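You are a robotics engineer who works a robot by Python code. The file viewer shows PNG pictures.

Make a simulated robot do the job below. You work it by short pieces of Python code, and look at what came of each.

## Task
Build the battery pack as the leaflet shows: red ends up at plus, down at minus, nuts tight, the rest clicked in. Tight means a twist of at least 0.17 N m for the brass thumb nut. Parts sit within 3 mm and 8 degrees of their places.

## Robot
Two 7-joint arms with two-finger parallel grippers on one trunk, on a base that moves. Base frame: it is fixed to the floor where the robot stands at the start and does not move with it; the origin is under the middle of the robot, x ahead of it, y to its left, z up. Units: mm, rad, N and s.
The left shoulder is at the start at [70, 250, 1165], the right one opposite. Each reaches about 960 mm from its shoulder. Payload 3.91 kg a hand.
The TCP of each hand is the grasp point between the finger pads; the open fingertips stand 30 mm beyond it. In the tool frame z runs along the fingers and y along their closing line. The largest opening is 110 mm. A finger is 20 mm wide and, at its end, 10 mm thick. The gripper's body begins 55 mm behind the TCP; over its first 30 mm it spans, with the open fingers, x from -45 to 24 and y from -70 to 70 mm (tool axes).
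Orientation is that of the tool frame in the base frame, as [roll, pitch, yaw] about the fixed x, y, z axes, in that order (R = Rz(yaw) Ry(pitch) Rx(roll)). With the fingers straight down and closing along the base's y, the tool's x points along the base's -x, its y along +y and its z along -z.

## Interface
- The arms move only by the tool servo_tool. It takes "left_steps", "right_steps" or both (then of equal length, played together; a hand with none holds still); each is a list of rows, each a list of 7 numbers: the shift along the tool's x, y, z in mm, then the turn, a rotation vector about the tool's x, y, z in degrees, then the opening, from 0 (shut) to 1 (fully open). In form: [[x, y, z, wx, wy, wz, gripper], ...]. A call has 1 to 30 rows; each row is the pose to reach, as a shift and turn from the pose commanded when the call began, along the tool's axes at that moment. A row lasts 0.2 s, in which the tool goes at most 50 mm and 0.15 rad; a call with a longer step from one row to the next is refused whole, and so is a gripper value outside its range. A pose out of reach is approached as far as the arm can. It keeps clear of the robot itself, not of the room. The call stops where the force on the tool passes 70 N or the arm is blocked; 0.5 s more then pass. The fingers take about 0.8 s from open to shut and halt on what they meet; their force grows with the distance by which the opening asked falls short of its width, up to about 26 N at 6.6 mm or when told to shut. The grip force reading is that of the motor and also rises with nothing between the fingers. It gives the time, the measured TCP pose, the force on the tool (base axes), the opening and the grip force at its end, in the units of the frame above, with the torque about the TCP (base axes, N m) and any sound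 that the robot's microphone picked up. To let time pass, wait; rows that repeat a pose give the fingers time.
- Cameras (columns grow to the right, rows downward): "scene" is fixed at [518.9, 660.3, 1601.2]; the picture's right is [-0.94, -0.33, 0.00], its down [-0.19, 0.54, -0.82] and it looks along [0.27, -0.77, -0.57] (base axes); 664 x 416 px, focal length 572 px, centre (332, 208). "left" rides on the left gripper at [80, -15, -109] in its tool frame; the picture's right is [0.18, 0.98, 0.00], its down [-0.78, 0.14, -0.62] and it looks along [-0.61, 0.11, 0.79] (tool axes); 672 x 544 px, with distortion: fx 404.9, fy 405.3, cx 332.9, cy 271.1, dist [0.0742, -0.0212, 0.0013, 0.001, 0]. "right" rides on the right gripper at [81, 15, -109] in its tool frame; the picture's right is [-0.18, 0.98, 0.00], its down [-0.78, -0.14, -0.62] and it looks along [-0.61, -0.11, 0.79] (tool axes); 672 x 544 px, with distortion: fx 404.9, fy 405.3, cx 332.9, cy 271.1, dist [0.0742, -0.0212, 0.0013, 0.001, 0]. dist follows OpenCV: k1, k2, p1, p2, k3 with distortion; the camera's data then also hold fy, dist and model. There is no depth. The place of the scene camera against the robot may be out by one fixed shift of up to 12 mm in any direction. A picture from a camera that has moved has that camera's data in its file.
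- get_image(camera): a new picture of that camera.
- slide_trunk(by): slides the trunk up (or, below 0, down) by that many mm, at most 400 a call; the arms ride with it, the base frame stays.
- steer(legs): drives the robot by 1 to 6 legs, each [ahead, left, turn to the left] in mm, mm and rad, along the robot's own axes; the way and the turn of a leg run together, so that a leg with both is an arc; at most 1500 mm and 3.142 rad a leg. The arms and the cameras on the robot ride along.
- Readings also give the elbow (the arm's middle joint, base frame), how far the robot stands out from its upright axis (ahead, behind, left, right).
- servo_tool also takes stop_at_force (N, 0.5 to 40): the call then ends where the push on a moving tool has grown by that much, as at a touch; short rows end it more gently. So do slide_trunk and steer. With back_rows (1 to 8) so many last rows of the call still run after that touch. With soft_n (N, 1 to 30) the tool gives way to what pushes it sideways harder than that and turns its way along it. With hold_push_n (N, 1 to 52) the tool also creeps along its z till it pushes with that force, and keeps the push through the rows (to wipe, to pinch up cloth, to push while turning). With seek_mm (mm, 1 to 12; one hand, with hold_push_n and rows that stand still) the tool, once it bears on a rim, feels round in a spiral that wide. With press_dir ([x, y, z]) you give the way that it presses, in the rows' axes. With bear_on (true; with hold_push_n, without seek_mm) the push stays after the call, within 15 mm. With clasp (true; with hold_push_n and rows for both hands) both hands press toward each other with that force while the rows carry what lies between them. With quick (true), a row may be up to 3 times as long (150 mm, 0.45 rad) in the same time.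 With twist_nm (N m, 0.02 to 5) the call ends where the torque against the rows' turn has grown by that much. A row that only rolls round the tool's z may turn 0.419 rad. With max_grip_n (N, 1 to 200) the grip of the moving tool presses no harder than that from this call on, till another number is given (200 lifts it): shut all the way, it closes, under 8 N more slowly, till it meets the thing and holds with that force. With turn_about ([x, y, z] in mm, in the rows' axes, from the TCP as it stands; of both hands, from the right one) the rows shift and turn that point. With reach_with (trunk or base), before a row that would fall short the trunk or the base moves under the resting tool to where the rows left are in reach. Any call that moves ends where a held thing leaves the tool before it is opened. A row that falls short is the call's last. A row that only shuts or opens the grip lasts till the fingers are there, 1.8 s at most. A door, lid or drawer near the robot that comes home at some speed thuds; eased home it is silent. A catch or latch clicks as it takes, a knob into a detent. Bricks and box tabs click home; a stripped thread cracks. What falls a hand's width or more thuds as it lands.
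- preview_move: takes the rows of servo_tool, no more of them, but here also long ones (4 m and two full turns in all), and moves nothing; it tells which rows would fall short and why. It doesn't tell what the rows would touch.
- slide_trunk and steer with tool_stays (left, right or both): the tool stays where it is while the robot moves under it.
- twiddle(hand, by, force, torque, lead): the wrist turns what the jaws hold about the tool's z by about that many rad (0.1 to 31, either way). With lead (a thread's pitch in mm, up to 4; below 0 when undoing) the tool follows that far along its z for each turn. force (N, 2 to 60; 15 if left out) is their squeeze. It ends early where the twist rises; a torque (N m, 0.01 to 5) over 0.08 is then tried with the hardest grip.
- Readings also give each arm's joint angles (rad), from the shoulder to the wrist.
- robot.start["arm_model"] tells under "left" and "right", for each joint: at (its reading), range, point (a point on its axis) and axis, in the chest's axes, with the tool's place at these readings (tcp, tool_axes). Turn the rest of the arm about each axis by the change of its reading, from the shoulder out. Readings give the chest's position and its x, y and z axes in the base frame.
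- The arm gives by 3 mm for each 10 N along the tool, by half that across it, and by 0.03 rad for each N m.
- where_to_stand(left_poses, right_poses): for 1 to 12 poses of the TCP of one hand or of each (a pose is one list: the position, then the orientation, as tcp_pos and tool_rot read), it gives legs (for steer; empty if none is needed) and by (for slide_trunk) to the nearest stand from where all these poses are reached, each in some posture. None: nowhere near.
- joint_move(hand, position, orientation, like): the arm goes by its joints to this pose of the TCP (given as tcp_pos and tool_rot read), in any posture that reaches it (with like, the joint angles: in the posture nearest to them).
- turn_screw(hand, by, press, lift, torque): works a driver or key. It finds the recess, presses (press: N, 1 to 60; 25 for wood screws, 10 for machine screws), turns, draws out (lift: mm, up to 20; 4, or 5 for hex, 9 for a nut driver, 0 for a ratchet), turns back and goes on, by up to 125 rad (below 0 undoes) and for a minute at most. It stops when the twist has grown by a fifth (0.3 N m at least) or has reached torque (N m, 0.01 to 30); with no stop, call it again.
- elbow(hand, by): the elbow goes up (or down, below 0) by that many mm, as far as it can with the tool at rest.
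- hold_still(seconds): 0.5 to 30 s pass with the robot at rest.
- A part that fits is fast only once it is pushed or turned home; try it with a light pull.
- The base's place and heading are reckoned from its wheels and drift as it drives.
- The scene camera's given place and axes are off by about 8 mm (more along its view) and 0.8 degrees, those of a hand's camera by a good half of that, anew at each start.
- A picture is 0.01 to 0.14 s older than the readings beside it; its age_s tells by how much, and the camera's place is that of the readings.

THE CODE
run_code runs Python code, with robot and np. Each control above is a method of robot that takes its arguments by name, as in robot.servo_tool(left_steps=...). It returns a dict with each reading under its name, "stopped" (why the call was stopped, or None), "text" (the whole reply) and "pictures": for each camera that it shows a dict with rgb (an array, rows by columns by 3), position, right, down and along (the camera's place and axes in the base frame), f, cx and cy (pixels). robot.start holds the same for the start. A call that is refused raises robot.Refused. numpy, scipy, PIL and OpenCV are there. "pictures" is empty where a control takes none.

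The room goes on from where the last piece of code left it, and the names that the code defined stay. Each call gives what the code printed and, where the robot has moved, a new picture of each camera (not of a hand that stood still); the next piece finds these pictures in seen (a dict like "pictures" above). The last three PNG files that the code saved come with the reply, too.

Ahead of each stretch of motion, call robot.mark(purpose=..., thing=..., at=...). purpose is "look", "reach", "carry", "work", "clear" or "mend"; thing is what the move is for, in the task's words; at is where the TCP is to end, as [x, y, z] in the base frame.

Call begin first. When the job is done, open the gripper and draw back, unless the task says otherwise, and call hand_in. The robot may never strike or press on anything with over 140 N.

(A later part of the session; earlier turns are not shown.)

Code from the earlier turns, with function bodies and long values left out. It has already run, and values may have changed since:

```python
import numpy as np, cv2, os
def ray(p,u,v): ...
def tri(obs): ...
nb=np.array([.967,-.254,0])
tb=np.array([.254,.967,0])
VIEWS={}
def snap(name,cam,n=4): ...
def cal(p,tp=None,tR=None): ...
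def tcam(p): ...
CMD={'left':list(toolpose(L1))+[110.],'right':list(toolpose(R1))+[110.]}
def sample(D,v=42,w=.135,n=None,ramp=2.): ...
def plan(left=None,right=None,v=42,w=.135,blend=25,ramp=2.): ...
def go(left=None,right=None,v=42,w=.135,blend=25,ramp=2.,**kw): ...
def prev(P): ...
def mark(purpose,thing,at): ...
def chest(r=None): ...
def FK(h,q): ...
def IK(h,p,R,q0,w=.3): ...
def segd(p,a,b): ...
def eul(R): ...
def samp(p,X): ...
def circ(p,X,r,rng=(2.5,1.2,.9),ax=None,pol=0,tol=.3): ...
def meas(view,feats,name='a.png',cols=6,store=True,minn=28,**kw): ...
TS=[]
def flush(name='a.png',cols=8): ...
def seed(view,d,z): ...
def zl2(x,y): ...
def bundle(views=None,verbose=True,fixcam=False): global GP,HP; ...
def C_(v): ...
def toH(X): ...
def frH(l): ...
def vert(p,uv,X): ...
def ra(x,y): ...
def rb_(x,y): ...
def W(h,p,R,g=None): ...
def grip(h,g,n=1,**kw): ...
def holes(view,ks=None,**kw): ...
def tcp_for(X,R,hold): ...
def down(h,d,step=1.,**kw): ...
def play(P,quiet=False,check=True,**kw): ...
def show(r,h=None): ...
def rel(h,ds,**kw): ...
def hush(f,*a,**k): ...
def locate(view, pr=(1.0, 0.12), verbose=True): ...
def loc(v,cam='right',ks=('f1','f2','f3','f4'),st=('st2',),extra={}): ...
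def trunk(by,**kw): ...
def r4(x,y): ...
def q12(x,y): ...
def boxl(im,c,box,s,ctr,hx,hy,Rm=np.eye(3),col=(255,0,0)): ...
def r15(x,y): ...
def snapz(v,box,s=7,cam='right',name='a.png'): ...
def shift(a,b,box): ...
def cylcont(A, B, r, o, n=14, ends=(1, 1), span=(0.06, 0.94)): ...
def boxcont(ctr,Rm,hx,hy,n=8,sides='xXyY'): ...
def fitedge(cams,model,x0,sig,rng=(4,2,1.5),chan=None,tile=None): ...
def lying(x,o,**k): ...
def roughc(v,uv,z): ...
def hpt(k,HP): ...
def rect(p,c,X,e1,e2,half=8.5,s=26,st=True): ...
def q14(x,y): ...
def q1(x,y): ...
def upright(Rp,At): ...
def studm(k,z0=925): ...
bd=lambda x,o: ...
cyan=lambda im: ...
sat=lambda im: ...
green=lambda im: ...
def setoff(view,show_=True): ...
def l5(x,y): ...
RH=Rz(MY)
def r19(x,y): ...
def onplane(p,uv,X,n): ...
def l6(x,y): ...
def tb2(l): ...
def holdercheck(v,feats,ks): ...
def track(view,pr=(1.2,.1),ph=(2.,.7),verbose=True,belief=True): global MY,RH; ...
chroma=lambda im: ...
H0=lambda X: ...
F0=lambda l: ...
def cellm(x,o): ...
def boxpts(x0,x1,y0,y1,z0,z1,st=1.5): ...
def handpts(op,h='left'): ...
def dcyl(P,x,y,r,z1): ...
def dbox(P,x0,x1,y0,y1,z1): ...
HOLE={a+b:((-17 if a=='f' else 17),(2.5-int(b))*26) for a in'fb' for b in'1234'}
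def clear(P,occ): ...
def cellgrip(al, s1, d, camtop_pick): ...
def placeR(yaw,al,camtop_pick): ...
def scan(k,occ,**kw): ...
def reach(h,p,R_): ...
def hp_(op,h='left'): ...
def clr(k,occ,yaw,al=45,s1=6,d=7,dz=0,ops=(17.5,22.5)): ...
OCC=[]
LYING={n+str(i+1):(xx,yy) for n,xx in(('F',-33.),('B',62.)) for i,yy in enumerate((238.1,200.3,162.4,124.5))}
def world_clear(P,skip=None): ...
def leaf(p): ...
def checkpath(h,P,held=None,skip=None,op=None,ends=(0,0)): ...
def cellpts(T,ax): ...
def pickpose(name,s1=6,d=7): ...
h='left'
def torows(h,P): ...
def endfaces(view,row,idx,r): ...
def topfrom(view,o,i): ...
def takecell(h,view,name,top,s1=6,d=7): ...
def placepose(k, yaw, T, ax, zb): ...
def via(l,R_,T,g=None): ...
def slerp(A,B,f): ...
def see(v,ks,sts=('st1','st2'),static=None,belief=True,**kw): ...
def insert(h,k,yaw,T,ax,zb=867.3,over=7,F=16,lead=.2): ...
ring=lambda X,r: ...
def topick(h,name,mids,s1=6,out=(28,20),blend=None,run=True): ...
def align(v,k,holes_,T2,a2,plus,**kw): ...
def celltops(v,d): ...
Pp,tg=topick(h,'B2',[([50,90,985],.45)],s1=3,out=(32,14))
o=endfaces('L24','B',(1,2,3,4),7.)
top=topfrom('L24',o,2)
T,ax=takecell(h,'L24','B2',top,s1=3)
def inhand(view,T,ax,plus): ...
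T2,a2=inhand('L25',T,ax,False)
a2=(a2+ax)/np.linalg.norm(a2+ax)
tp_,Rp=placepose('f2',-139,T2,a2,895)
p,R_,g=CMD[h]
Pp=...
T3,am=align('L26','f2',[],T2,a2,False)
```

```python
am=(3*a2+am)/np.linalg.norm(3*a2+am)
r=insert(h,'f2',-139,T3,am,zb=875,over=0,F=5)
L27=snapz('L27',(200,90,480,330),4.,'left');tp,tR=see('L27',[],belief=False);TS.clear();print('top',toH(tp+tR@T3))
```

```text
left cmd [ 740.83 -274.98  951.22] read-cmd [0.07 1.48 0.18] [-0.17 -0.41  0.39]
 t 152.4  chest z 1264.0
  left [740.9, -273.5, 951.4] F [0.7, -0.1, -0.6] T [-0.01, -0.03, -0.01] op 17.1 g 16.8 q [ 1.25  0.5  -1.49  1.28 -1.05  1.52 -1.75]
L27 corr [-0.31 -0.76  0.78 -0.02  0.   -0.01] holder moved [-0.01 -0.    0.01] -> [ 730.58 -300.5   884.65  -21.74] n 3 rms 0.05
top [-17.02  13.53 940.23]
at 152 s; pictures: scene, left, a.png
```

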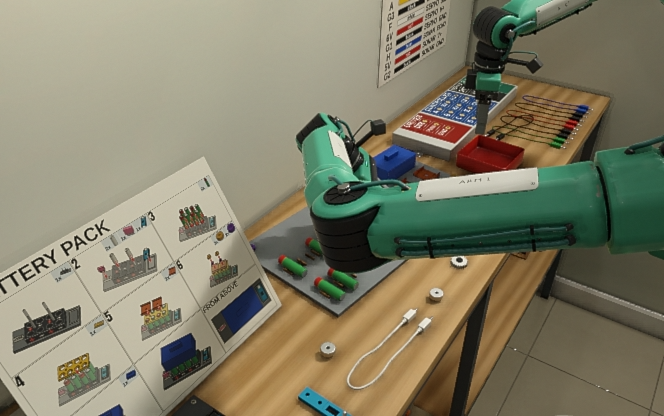

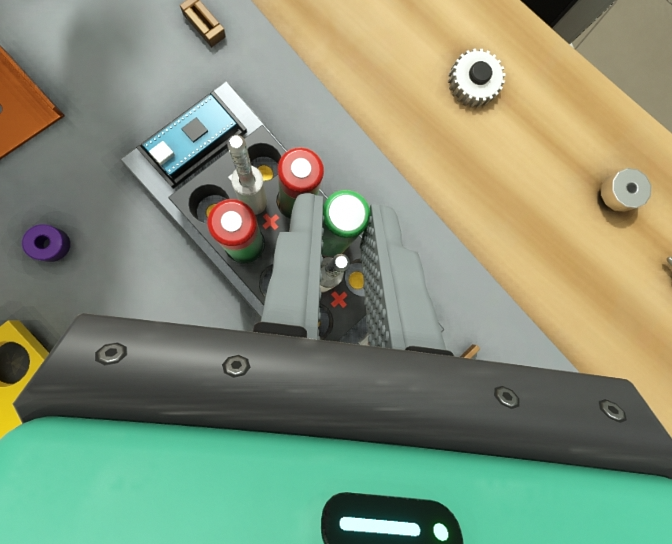

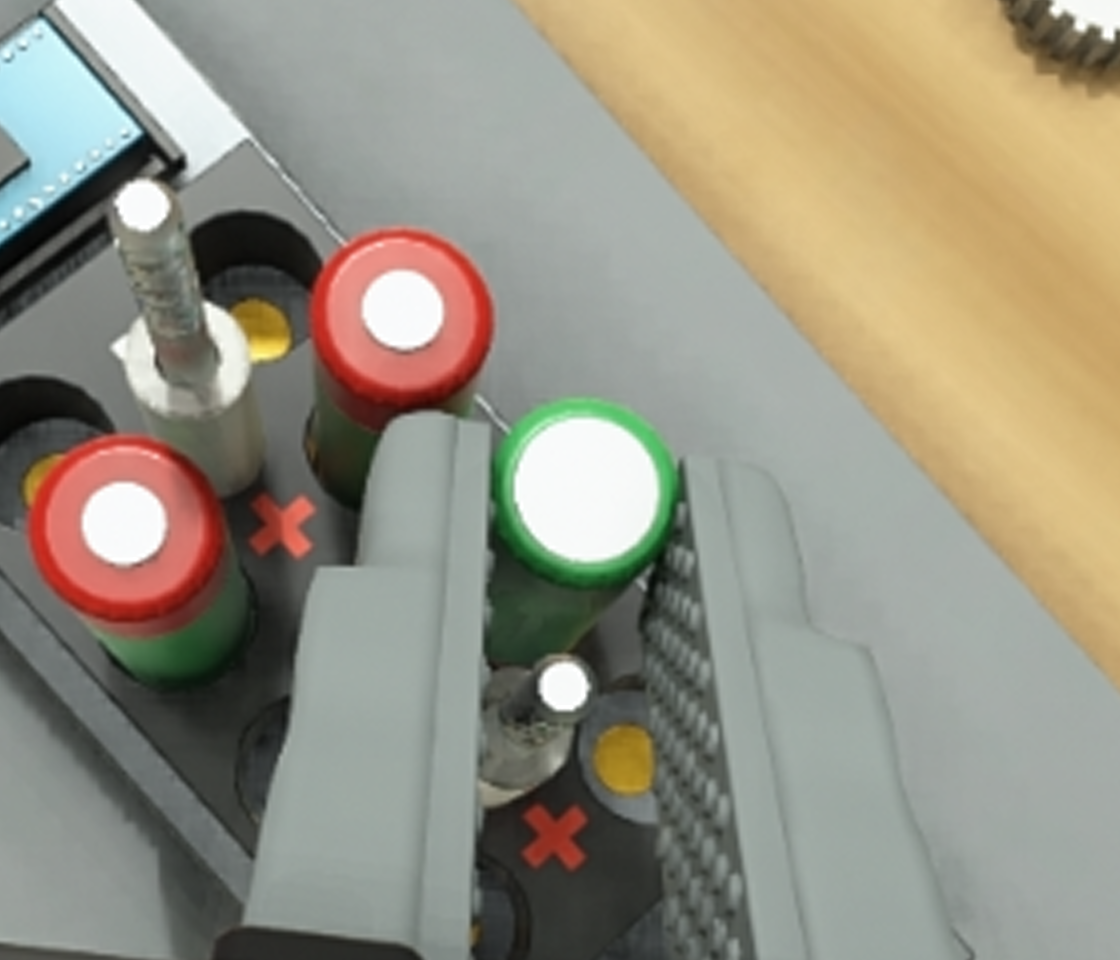

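```python
mark('clear','cell',CMD[h][0]);r=grip(h,22,quiet=True)
L28=snapz('L28',(270,150,420,300),5,'left');tp,tR=see('L28',[],belief=False);TS.clear()
def topheight(v,k,plus):
    o=circ(C_(v),frH([*HOLE[k],932.2]),4. if plus else 7.,rng=(3,1.5,.8));c=C_(v)
    rr=3.92 if plus else 6.9;z=c['position'][2]-(c['position'][2]-932.2)*rr/o['r'];print(k,'off',toH(o['X'])[:2]-HOLE[k],'r',round(o['r'],2),o['n'],'z by size',round(z,1))
topheight('L28','f2',0);topheight('L28','f3',1);topheight('L28','b3',1);print(r['text'].split('\n')[-1])
```

```text
L28 corr [ 1.14 -0.93 -0.18 -0.01 -0.02  0.01] holder moved [ 0.02 -0.   -0.01] -> [ 731.06 -300.64  884.65  -21.88] n 3 rms 0.09
f2 off [-0.1   0.35] r 6.91 59 z by size 932.4
f3 off [-0.27  0.65] r 3.97 60 z by size 934.2
b3 off [-0.09 -0.27] r 3.92 60 z by size 932.1
chest axes: [[0.9414, -0.3374, -0.0044], [0.3374, 0.9414, 0.0003], [0.004, -0.0018, 1.0]]
at 153 s; pictures: scene, left, a.png
```

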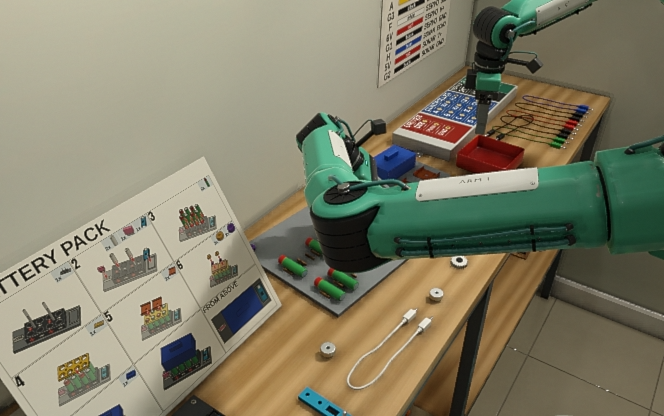

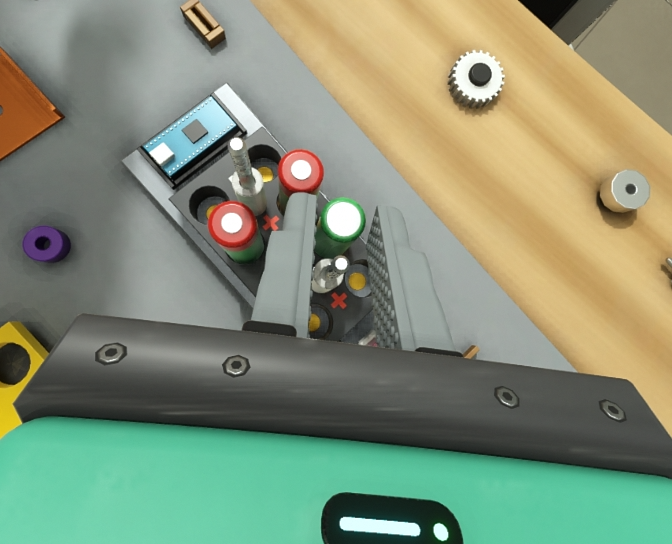

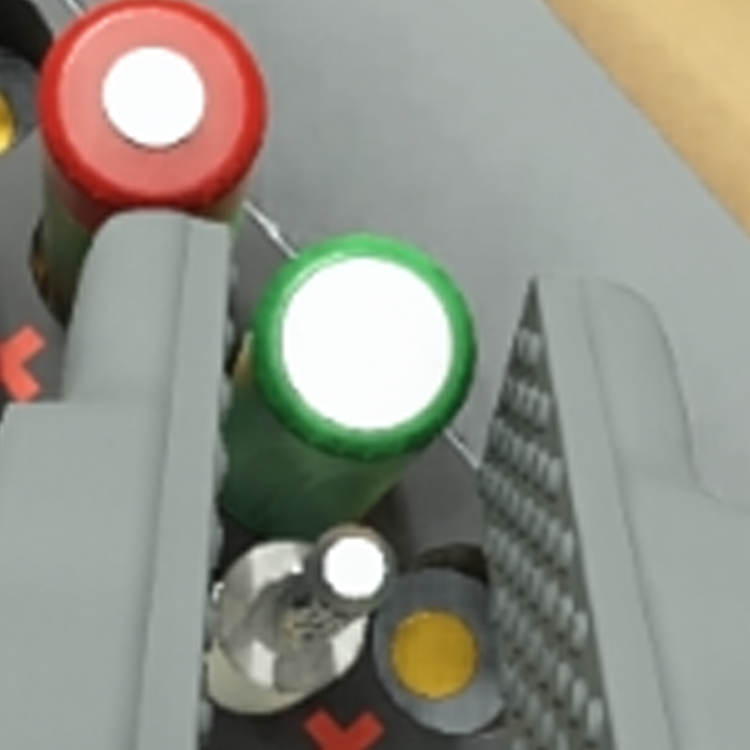

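```python
OCC.append('f2')
def topick(h,name,mids,s1=6,out=(28,20),blend=None):
    tg,RG,T,ax=pickpose(name,s1);p,R_,g=CMD[h];bk=-R_[:,2].copy();bk[2]=0;bk/=np.linalg.norm(bk)
    wp=[(p+bk*out[1]+[0,0,out[0]],R_,g)]+[via(l,slerp(R_,RG,f) if np.isscalar(f) else f,T,g) for l,f in mids]+[(tg+[0,0,48],slerp(R_,RG,.97) if np.isscalar(mids[-1][1]) else RG,g),(tg+[0,0,13],RG,g)]
    Pp=plan(**{h:wp},blend=blend or [15]+[40]*len(mids)+[22],w=.145);n=len(Pp[h])
    Pp[h]=[(a,b,c if i<n//2 else 27.) for i,(a,b,c) in enumerate(Pp[h])]
    checkpath(h,Pp);return Pp,tg
Pp,tg=topick(h,'B1',[([15,130,1000],.45)],s1=3,out=(55,6))
mark('reach','cell',tg);r=play(Pp)
L29=snap('L29','left');o=endfaces('L29','B',(1,3),7.);flush('b.png')
```

```text
16 rows; close: {('hand', 'holder'): (2.2, 1), ('hand', 'B1'): (5.9, 16)} leaflet to arm axis 104 q [ 1.17  1.03 -1.7   1.94 -2.79  0.9  -1.74] 0.0
left cmd [836.45 -88.54 902.78] read-cmd [-0.85  1.84  0.12] [ 0.05 -0.06  0.08]
 t 157.5  chest z 1268.6
  left [835.6, -86.7, 902.9] F [0.1, 0.1, -0.5] T [0.01, 0.0, 0.01] op 26.9 g 0.1 q [ 1.17  1.03 -1.71  1.94 -2.81  0.89 -1.73]
B 1 [ 30.   238.75 868.53] 7.05 45
B 3 [ 30.   162.99 868.53] 7.1 60
at 157 s; pictures: scene, left, b.png
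```

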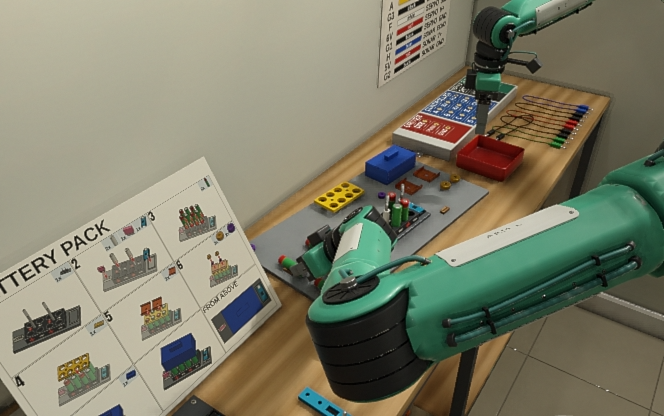

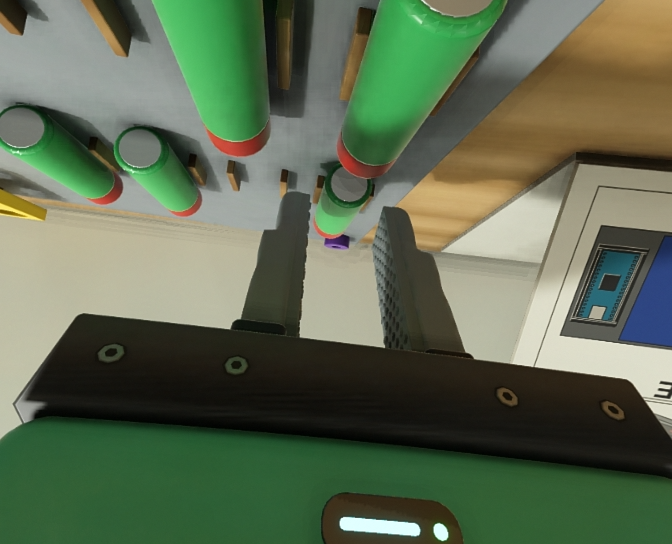

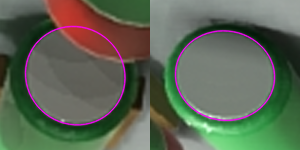

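```python
_wc=world_clear
def world_clear(P,skip=None):
    out=_wc(P,skip);n_,t_=P@nb,P@tb;A=np.array([831,859.]);d=np.array([154,259.]);Q=np.c_[n_,P[:,2]]-A;f=np.clip(Q@d/(d@d),0,1)
    out['leaflet']=np.hypot(np.linalg.norm(Q-f[:,None]*d,axis=1),np.maximum(196-t_,0)).min();return out
top=topfrom('L29',o,1);T,ax=takecell(h,'L29','B1',top,s1=3)
L30=snap('L30','left');T2,a2=inhand('L30',T,ax,False);TS.clear();a2=(a2+ax)/np.linalg.norm(a2+ax)
LYING.pop('B1');tp_,Rp=placepose('b2',-35.5,T2,a2,896);p,R_,g=CMD[h]
Pp=plan(left=[(p+[0,0,55],slerp(R_,Rp,.05)),via([50,140,1010],slerp(R_,Rp,.55),T2),via([38,22,1030],Rp,T2),via([19,14,1022],Rp,T2),(tp_+[0,0,30],Rp),(tp_,Rp)],blend=[30,40,15,8,8],w=.145)
checkpath(h,Pp,cellpts(T2,a2),op=17.2,ends=(2,0));prev(Pp)
```

```text
top [ 30.47 238.8  868.36] scale 1.0032
left cmd [837.14 -88.06 889.65] read-cmd [1.66 0.56 0.45] [-0.09  0.06  0.08]
 t 159.5  chest z 1268.6
  left [838.8, -87.5, 890.1] F [0.02, 0.31, 0.37] T [0.05, 0.03, 0.0] op 17.8 g 6.2 q [ 1.15  1.01 -1.71  1.91 -2.83  0.88 -1.72]
top off 0.14 0.86 r 7.04 45 end off [ 0.45 -0.63] 0.6 10
23 rows; close: {('hand', 'holder'): (5.0, 23), ('hand', 'mat'): (8.7, 1), ('held', 'holder'): (5.8, 22)} leaflet to arm axis 102 q [ 0.83  0.7  -1.12  2.01 -2.5   1.03  0.56] 0.0
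every row is in reach
at 160 s; pictures: scene, left
```

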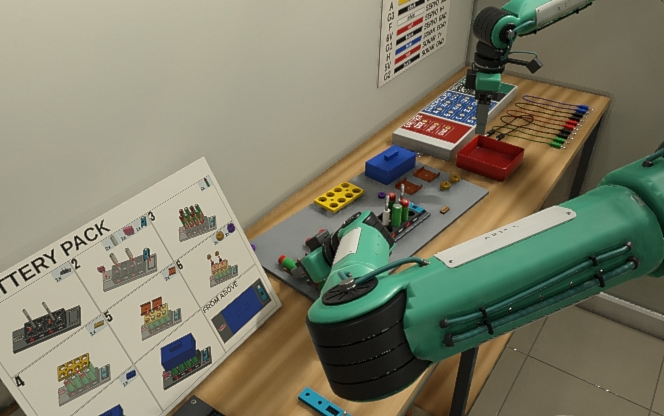

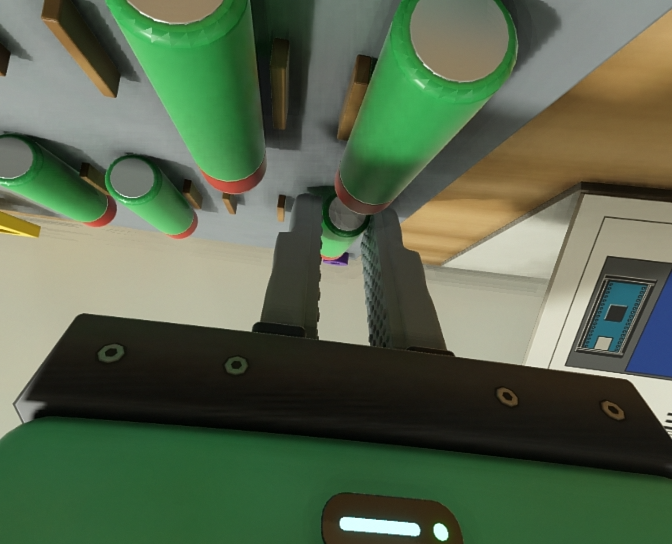

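```python
mark('carry','cell',tp_);r=play(Pp,max_grip_n=18)
L31=snapz('L31',(200,90,480,330),4.,'left');T3,am=align('L31','b2',[],T2,a2,False);celltops('L31',{'f3':1,'b3':1,'f2':0});
```

```text
left cmd [ 739.8  -276.16  972.03] read-cmd [ 1.6  -1.54  0.27] [-0.07 -0.07 -0.2 ]
 t 164.6  chest z 1264.2
  left [741.4, -277.7, 972.3] F [-0.7, 0.2, -1.0] T [0.0, 0.01, -0.01] op 17.6 g 16.7 q [ 0.86  0.73 -1.15  2.03 -2.48  1.02  0.58]
L31 corr [-0.02 -0.48  0.5   0.06 -0.04 -0.06] holder moved [-0.  0.  0.] -> [ 731.08 -300.82  884.65  -21.8 ] n 6 rms 0.39
top off 0.15 0.14 r 6.88 60 end off [ 0.47 -0.2 ] 0.8 10
foot [ 18.73  12.07 897.34] top [ 18.82  12.08 962.34] (17, 13.0)
  f3 [-0.46  0.61] 3.78 36
  b3 [-0.38 -0.12] 3.94 43
  f2 [ 0.06 -3.27] 7.38 26
at 165 s; pictures: scene, left, a.png, b.png
```

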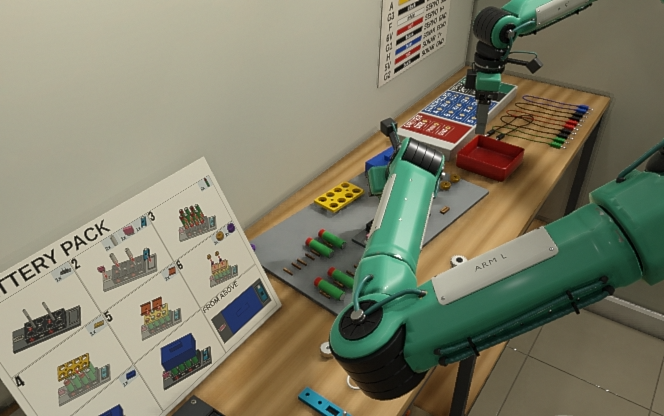

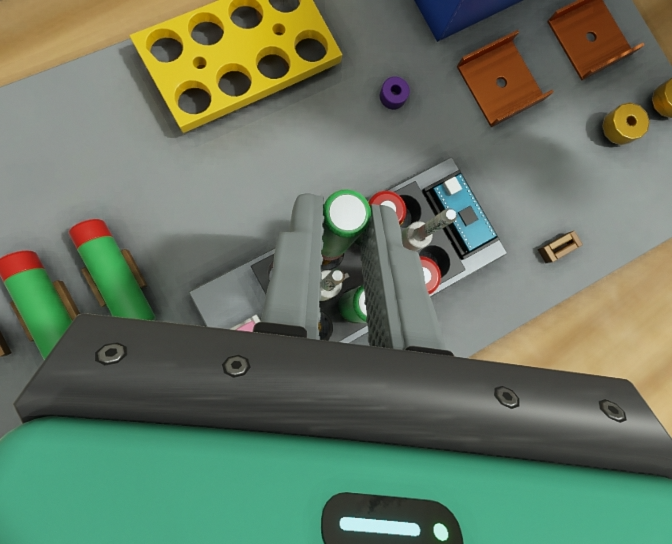

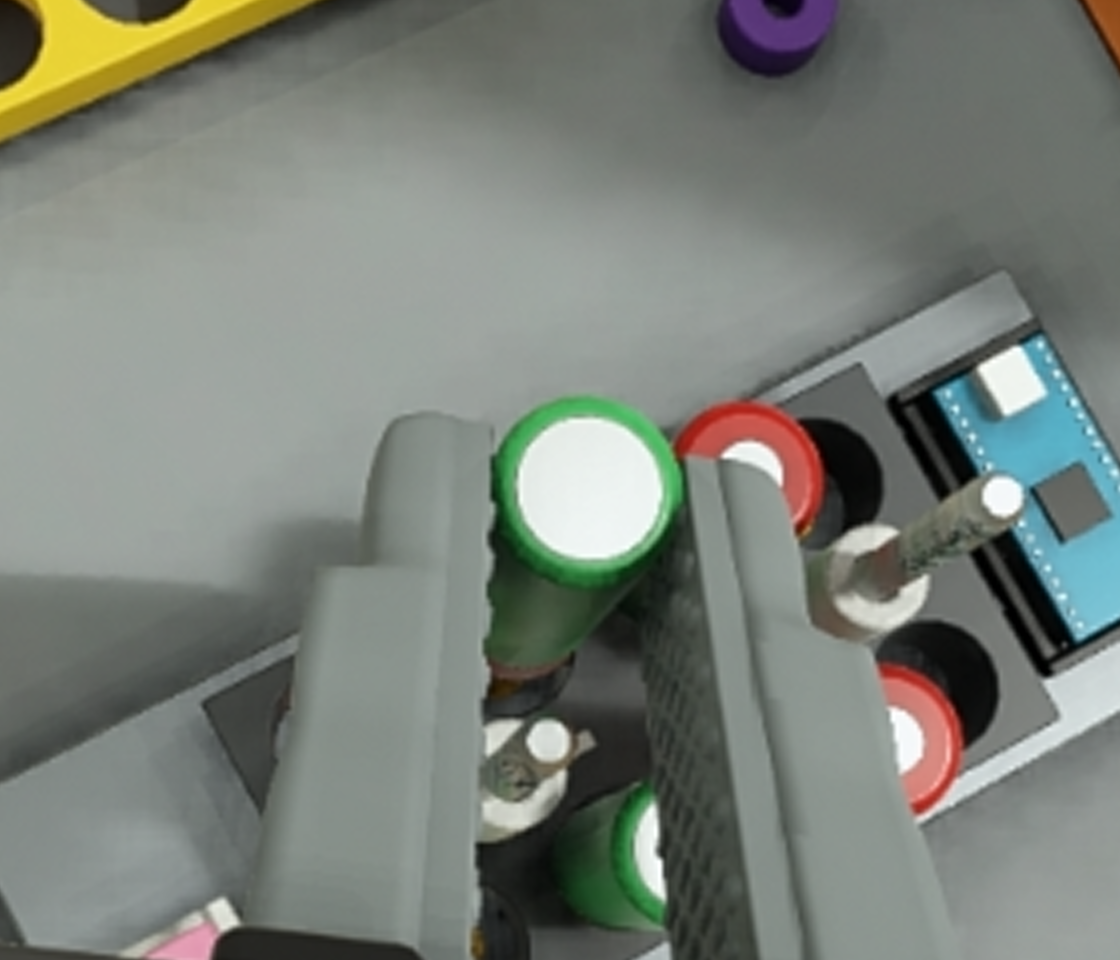

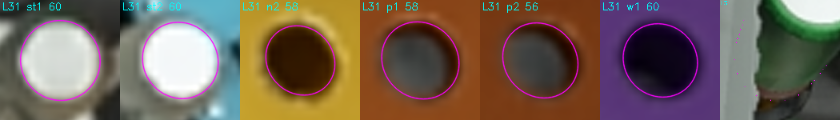

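```python
print(r['left_elbow'],leaf(np.array(r['left_elbow'])))
am=(3*a2+am)/np.linalg.norm(3*a2+am)
r=insert(h,'b2',-35.5,T3,am,zb=876.5,over=0,F=5)
L32=snap('L32','left');tp,tR=see('L32',[],belief=False);TS.clear();tz=toH(tp+tR@T3);print('top',tz)
if not r['stopped'] and tz[2]<943.5:
    mark('clear','cell',CMD[h][0]);r=grip(h,22)
    L33=snapz('L33',(270,150,420,300),5,'left');tp,tR=see('L33',[],belief=False);TS.clear();topheight('L33','b2',0)
```

```text
[620.2, 206.2, 1067.9] 350.5636122004603
left cmd [ 739.81 -276.13  952.52] read-cmd [-0.01  1.83 -0.02] [-0.16 -0.21  0.24]
 t 167.2  chest z 1267.1
  left [739.8, -274.3, 952.5] F [1.0, -0.9, -0.1] T [-0.07, -0.11, 0.01] op 17.6 g 17.4 q [ 0.83  0.73 -1.17  2.01 -2.54  0.98  0.6 ]
L32 corr [-0.74  0.08  0.22  0.1  -0.02 -0.06] holder moved [ 0.01 -0.   -0.  ] -> [ 731.09 -300.81  884.65  -21.85] n 6 rms 0.38
top [ 16.19  13.26 941.21]
left cmd [ 739.81 -276.13  952.52] read-cmd [-2.61  1.93 -0.02] [-0.1  -0.08  0.16]
 t 168.3  chest z 1266.8
  left [737.2, -274.2, 952.5] F [0.34, -0.4, -0.08] T [-0.01, 0.01, -0.01] op 27.0 g 0.1 q [ 0.82  0.73 -1.17  2.01 -2.54  0.98  0.6 ]
L33 corr [ 0.43  0.05 -0.01  0.13 -0.05 -0.01] holder moved [ 0.01 -0.01 -0.01] -> [ 731.18 -300.8   884.65  -21.87] n 6 rms 0.41
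b2 off [-0.28  0.45] r 6.85 60 z by size 931.0
at 168 s; pictures: scene, left, a.png
```

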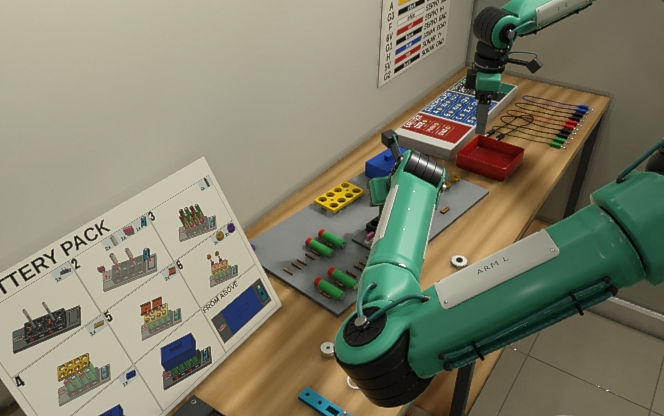

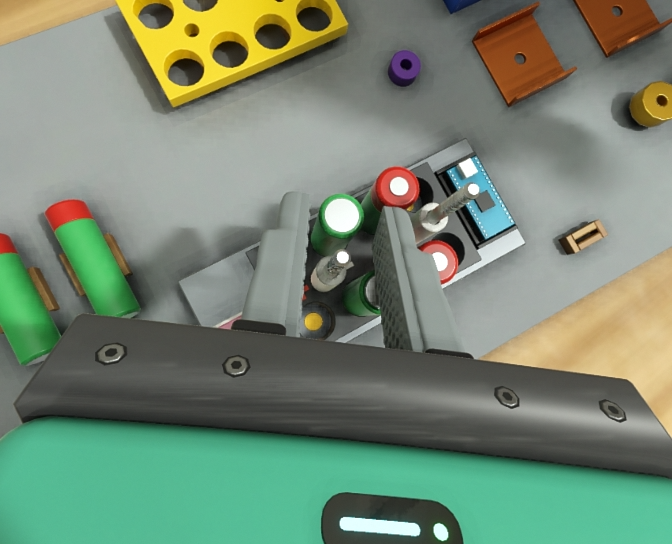

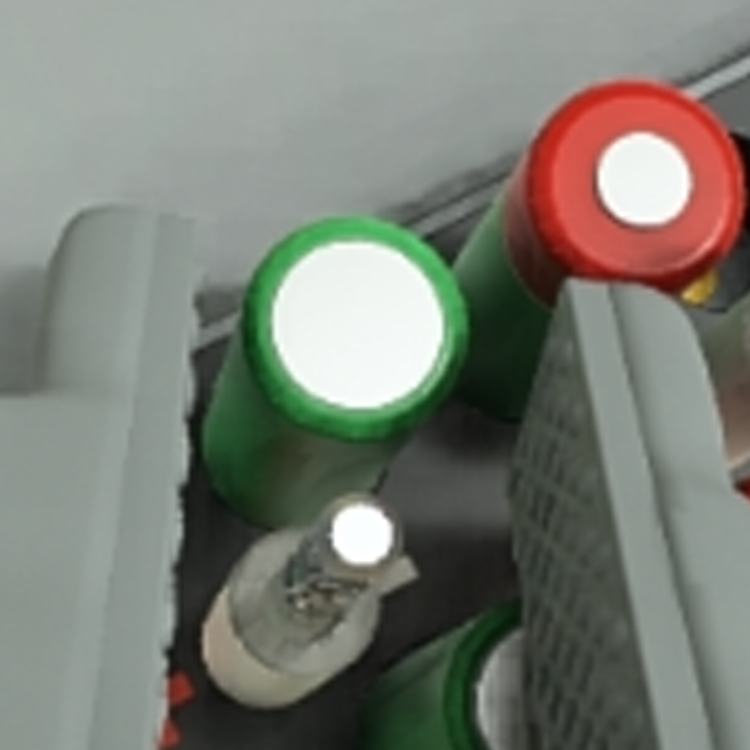

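```python
OCC.append('b2');CMD[h][2]=27.
for k,occ,ys in[('f1',OCC,range(-95,-44,5)),('b1',OCC+['f1'],range(-135,-84,5)),('b1',OCC,range(-135,-84,5)),('f1',OCC+['b1'],range(-95,-44,5))]:
    for s1,dz in((4,0),(4,5),(4,8)): print(k,len(occ),s1,dz,' '.join('%d:%.1f'%(y,clr(k,occ,y,s1=s1,dz=dz,ops=(17.3,27.3))) for y in ys))
```

```text
f1 4 4 0 -95:0.8 -90:2.3 -85:3.8 -80:5.1 -75:6.3 -70:7.3 -65:6.8 -60:5.7 -55:4.5 -50:3.1 -45:1.6
f1 4 4 5 -95:0.8 -90:2.3 -85:3.8 -80:5.1 -75:6.3 -70:7.3 -65:6.8 -60:5.7 -55:4.5 -50:3.1 -45:1.6
f1 4 4 8 -95:0.8 -90:2.3 -85:3.8 -80:5.1 -75:6.3 -70:7.3 -65:7.5 -60:6.6 -55:5.6 -50:4.5 -45:3.5
b1 5 4 0 -135:1.6 -130:3.1 -125:3.5 -120:1.9 -115:0.8 -110:0.2 -105:0.3 -100:0.9 -95:1.3 -90:1.4 -85:0.8
b1 5 4 5 -135:1.6 -130:3.1 -125:3.5 -120:2.0 -115:0.8 -110:0.4 -105:0.4 -100:0.9 -95:1.3 -90:1.4 -85:0.8
b1 5 4 8 -135:3.5 -130:4.5 -125:4.8 -120:3.6 -115:2.6 -110:1.7 -105:1.2 -100:1.0 -95:1.3 -90:1.4 -85:0.8
b1 4 4 0 -135:1.6 -130:3.1 -125:4.5 -120:5.7 -115:6.8 -110:7.3 -105:6.3 -100:5.1 -95:3.8 -90:2.3 -85:0.8
b1 4 4 5 -135:1.6 -130:3.1 -125:4.5 -120:5.7 -115:6.8 -110:7.3 -105:6.3 -100:5.1 -95:3.8 -90:2.3 -85:0.8
b1 4 4 8 -135:3.5 -130:4.5 -125:5.6 -120:6.6 -115:7.5 -110:7.3 -105:6.3 -100:5.1 -95:3.8 -90:2.3 -85:0.8
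f1 5 4 0 -95:0.8 -90:1.4 -85:1.3 -80:0.9 -75:0.3 -70:0.2 -65:0.8 -60:1.9 -55:3.5 -50:3.1 -45:1.6
f1 5 4 5 -95:0.8 -90:1.4 -85:1.3 -80:0.9 -75:0.4 -70:0.4 -65:0.8 -60:2.0 -55:3.5 -50:3.1 -45:1.6
f1 5 4 8 -95:0.8 -90:1.4 -85:1.3 -80:1.0 -75:1.2 -70:1.7 -65:2.6 -60:3.6 -55:4.8 -50:4.5 -45:3.5
at 168 s; pictures: none, as the robot has not moved
```

```python
Pp,tg=topick(h,'F2',[([5,110,995],.45)],s1=5,out=(55,6));prev(Pp)
mark('reach','cell',tg);r=play(Pp);print(r['left_elbow'])
L34=snap('L34','left');o=endfaces('L34','F',(1,2),4.);flush('b.png')
```

```text
15 rows; close: {('hand', 'holder'): (4.8, 1), ('hand', 'F2'): (5.9, 15), ('hand', 'F1'): (6.7, 15)} leaflet to arm axis 104 q [ 1.27  0.46 -1.63  0.94 -1.33  1.96  0.48] 0.0
every row is in reach
left cmd [ 812.51 -119.69  902.78] read-cmd [-0.91  1.79  0.02] [0.04 0.27 0.28]
 t 172.0  chest z 1266.9
  left [811.6, -117.9, 902.8] F [-0.2, 0.3, -0.5] T [0.01, 0.0, -0.01] op 26.9 g 0.1 q [ 1.33  0.47 -1.78  0.97 -1.21  1.89  0.48]
[694.5, 85.2, 1177.5]
F 1 [ -1.   239.21 868.36] 4.06 60
F 2 [ -1.   201.49 868.37] 4.1 60
at 172 s; pictures: scene, left, b.png
```

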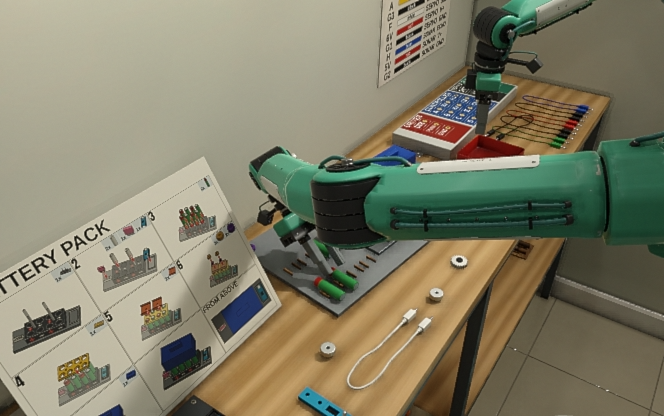

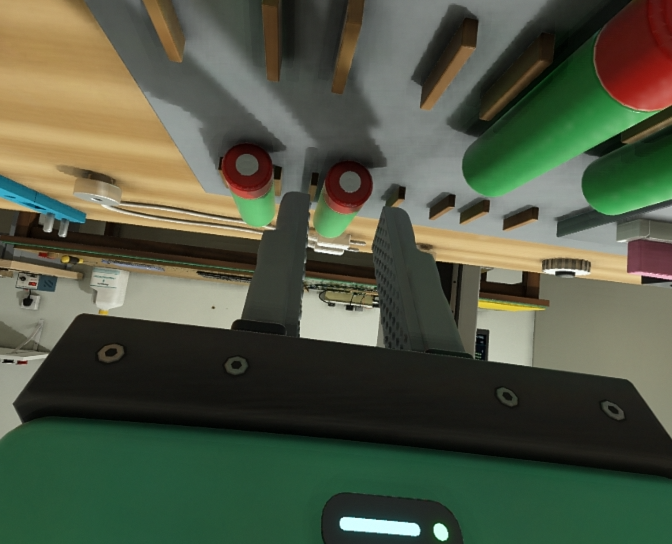

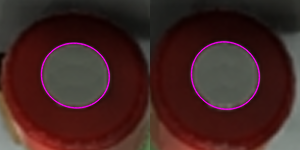

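```python
top=topfrom('L34',o,2);T,ax=takecell(h,'L34','F2',top,s1=5)
L35=snap('L35','left');T2,a2=inhand('L35',T,ax,True);TS.clear();a2=(a2+ax)/np.linalg.norm(a2+ax)
LYING.pop('F2');tp_,Rp=placepose('f1',-68,T2,a2,894);p,R_,g=CMD[h]
Pp=plan(left=[(p+[0,0,55],slerp(R_,Rp,.06)),via([-15,135,985],slerp(R_,Rp,.6),T2),via([-25,62,990],Rp,T2),(tp_+[0,0,16],Rp),(tp_,Rp)],blend=[30,40,15,8],w=.145)
checkpath(h,Pp,cellpts(T2,a2),op=17.2,ends=(2,0));prev(Pp)
X,e=tri([(C_('L29'),577,160),(C_('L3'),478,89),(C_('L2'),511,125)]);print(X,X@nb,X@tb,e)
for v,pts in(('L3',[(497,215),(521,340)]),('L29',[(540,280),(515,365)])):
    for u in pts:
        o_,d_=ray(C_(v),*u);nrm=nb*259-np.array([0,0,154.]);Y=o_+d_*((X-o_)@nrm)/(d_@nrm);print(v,round(Y@nb),round(Y@tb,1),round(Y[2]))
```

```text
top [ -2.1  201.35 867.98] scale 1.0076
left cmd [ 811.88 -118.31  889.26] read-cmd [-0.98  0.31  1.04] [-0.23 -0.18 -0.21]
 t 174.3  chest z 1266.9
  left [810.9, -118.0, 890.3] F [0.44, 0.03, 0.09] T [0.0, -0.01, -0.04] op 17.8 g 6.1 q [ 1.32  0.46 -1.78  0.96 -1.23  1.87  0.47]
top off -0.03 -0.21 r 4.13 60 end off [-0.19 -0.12] 0.6 15
17 rows; close: {('hand', 'holder'): (8.6, 17), ('hand', 'mat'): (8.1, 1), ('hand', 'F1'): (9.3, 1), ('held', 'holder'): (6.0, 17)} leaflet to arm axis 103 q [ 1.16  0.9  -1.5   1.91 -1.67  0.66 -0.32] 0.0
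every row is in reach
[860.41 -12.63 853.34] 835.2225859792437 206.33369267195542 [0.6, 0.6, 0.1]
L3 904 211.3 969
L3 958 216.9 1059
L29 859 207.7 894
L29 881 209.4 930
at 174 s; pictures: scene, left
```

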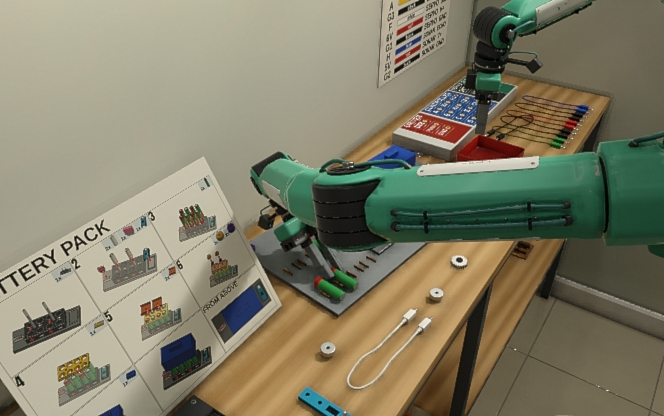

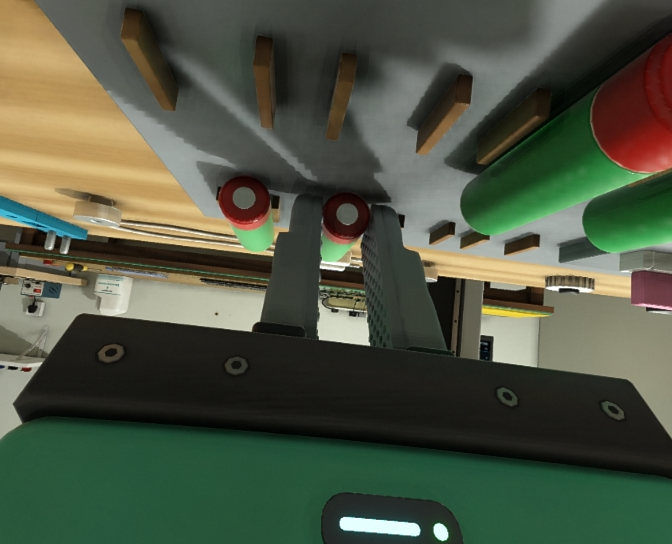

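```python
mark('carry','cell',tp_);r=play(Pp,max_grip_n=18)
L36=snapz('L36',(200,90,480,330),4.,'left');T3,am=align('L36','f1',[],T2,a2,True)
for k,pl in dict(f3=1,b3=1,f2=0,b2=0).items(): topheight('L36',k,pl)
```

```text
left cmd [ 729.86 -237.19  968.12] read-cmd [-1.66  1.29  0.08] [-0.15 -0.23 -0.17]
 t 178.3  chest z 1267.7
  left [728.2, -235.9, 968.2] F [0.6, 0.0, -0.8] T [0.02, 0.02, -0.01] op 17.1 g 17.0 q [ 1.15  0.91 -1.49  1.93 -1.68  0.66 -0.32]
L36 corr [ 0.05  0.03  1.4  -0.02  0.    0.  ] holder moved [-0.13 -0.08 -0.  ] -> [ 730.58 -301.18  884.65  -21.88] n 2 rms 0.15
top off 0.1 0.1 r 3.9 60 end off [ 0.27 -0.87] 0.76 17
foot [-18.51  40.09 895.22] top [-18.57  39.87 960.22] (-17, 39.0)
f3 off [-0.6   0.89] r 3.88 60 z by size 930.3
b3 off [-0.3  -0.04] r 3.94 60 z by size 933.3
f2 off [-0.14 -0.34] r 7.77 44 z by size 951.4
b2 off [-0.27  0.63] r 6.86 60 z by size 931.2
at 178 s; pictures: scene, left, a.png, b.png
```

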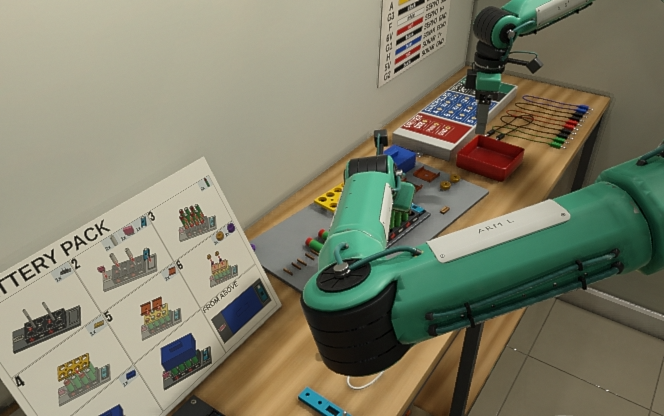

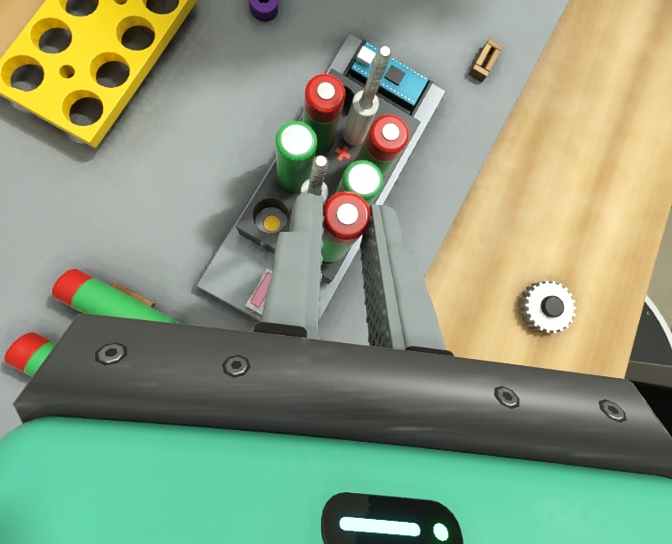

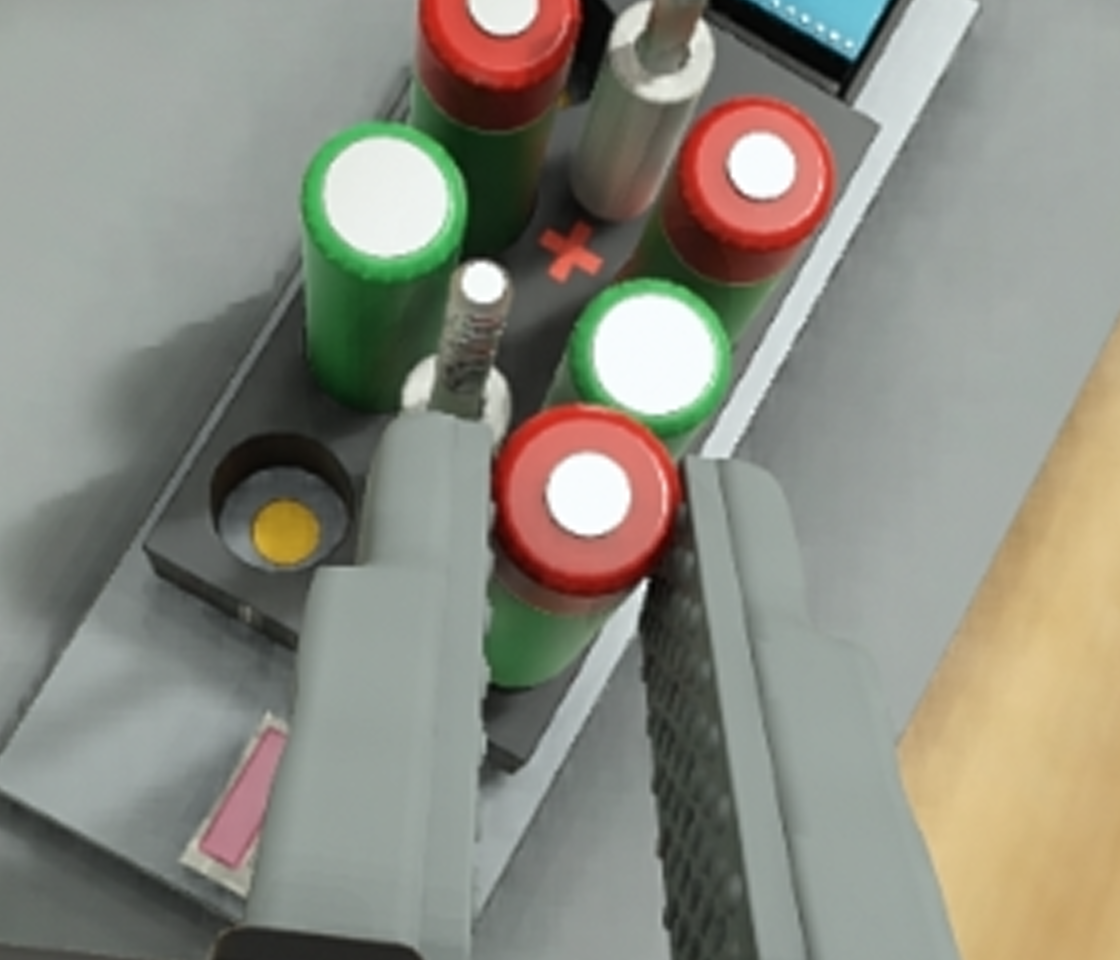

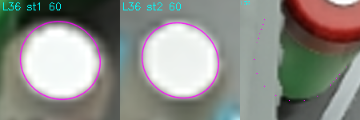

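```python
am=(3*a2+am)/np.linalg.norm(3*a2+am)
r=insert(h,'f1',-68,T3,am,over=3,F=6,lead=0)
L37=snap('L37','left');tp,tR=see('L37',[],belief=False);TS.clear();tz=toH(tp+tR@T3);print('top',tz)
if tz[2]<934.5:
    mark('clear','cell',CMD[h][0]);r=grip(h,27,quiet=True);OCC.append('f1')
    def leaf(p):
        n_,t_,z_=p@nb,p@tb,p[2];A=np.array([835,853.]);d=np.array([154,259.]);f=np.clip(np.dot([n_,z_]-A,d)/(d@d),0,1)
        return np.hypot(np.linalg.norm([n_,z_]-A-f*d),max(205-t_,0))
    Pp,tg=topick(h,'F1',[([-15,150,985],.5)],s1=5,out=(30,20));prev(Pp)
```

```text
left cmd [ 729.37 -237.46  939.7 ] read-cmd [-0.27  0.26  0.  ] [ 0.06 -0.2  -0.16]
 t 181.3 STOP chest z 1263.7
  left [729.1, -237.2, 939.7] F [-0.7, 0.5, -0.5] T [0.01, -0.02, 0.0] op 17.1 g 16.7 q [ 1.14  0.9  -1.53  1.9  -1.69  0.61 -0.34]
  > stopped in row 11 (left hand): the force on the tool changed by as much as was asked
L37 corr [ 0.01 -0.09  0.04 -0.   -0.   -0.  ] holder moved [-0.03  0.24  0.01] -> [ 730.38 -300.14  884.65  -21.85] n 1 rms 0.0
top [-16.3   38.07 930.87]
16 rows; close: {('hand', 'holder'): (4.1, 1), ('hand', 'F1'): (5.9, 16), ('hand', 'leaflet'): (10.4, 16)} leaflet to arm axis 81 q [ 1.34  0.5  -1.79  0.93 -1.23  1.91  0.41] 0.0
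every row is in reach
at 182 s; pictures: scene, left
```

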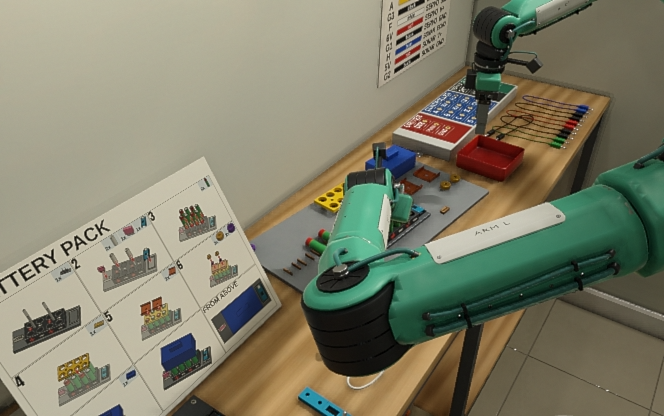

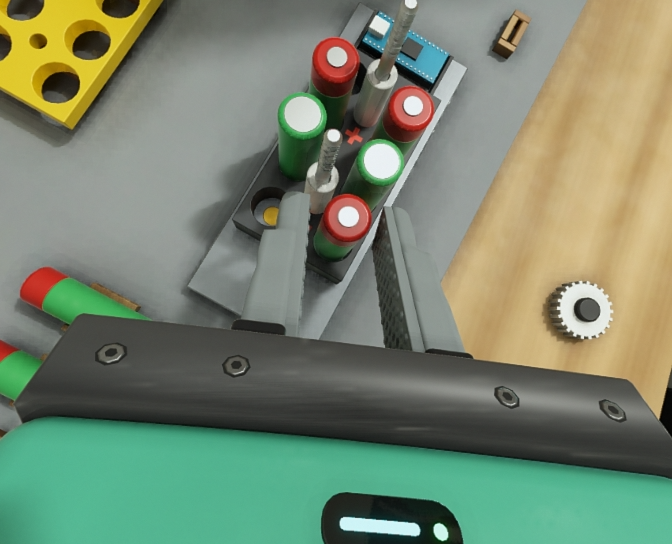

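```python
mark('reach','cell',tg);r=play(Pp)
L38=snap('L38','left');o=endfaces('L38','F',(1,),4.);TS.clear()
c=C_('L38');top=c['position']+(o[1]['X']-c['position'])*1.01;print(H0(top))
if abs(r['left_wrist_force'][0])<2.5 and abs(r['left_wrist_force'][1])<2.5 and np.linalg.norm(H0(top)[1:]-[238.1,868.3])<3:
    T,ax=takecell(h,'L38','F1',top,s1=4)
    L39=snap('L39','left');T2,a2=inhand('L39',T,ax,True);TS.clear();a2=(a2+ax)/np.linalg.norm(a2+ax)
    LYING.pop('F1');tp_,Rp=placepose('b1',-127,T2,a2,896);p,R_,g=CMD[h]
    Pp=plan(left=[(p+[0,0,55]+RH@[0,-14,0],slerp(R_,Rp,.03)),via([20,130,1000],slerp(R_,Rp,.55),T2),via([30,58,995],Rp,T2),(tp_+[0,0,18],Rp),(tp_,Rp)],blend=[30,40,15,8],w=.145)
    checkpath(h,Pp,cellpts(T2,a2),op=17.2,ends=(2,0));prev(Pp)
```

```text
left cmd [826.49 -84.57 902.78] read-cmd [0.01 0.97 1.02] [ 0.01 -0.03  0.19]
 t 185.5  chest z 1263.3
  left [826.5, -83.6, 903.8] F [0.2, -0.1, 0.4] T [0.01, 0.0, 0.02] op 27.3 g 0.0 q [ 1.38  0.51 -1.87  0.97 -1.18  1.87  0.41]
F 1 [ -1.   240.09 868.42] 4.07 60
[ -2.45 239.92 867.88]
left cmd [826.75 -82.72 889.16] read-cmd [-0.05  1.52  0.34] [ 0.01 -0.03  0.08]
 t 187.7  chest z 1263.3
  left [826.7, -81.2, 889.5] F [0.05, -0.05, 0.13] T [-0.02, 0.02, 0.01] op 17.6 g 6.4 q [ 1.36  0.5  -1.87  0.94 -1.19  1.86  0.39]
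top off -0.07 -0.34 r 4.11 60 end off [ 2.73 -0.62] 0.45 11
21 rows; close: {('hand', 'mat'): (8.1, 1), ('hand', 'leaflet'): (9.3, 1), ('held', 'holder'): (5.9, 20), ('hand', 'holder'): (11.3, 21)} leaflet to arm axis 81 q [ 1.2   0.54 -1.35  1.24 -1.09  1.51 -1.64] 0.0
every row is in reach
at 188 s; pictures: scene, left
```

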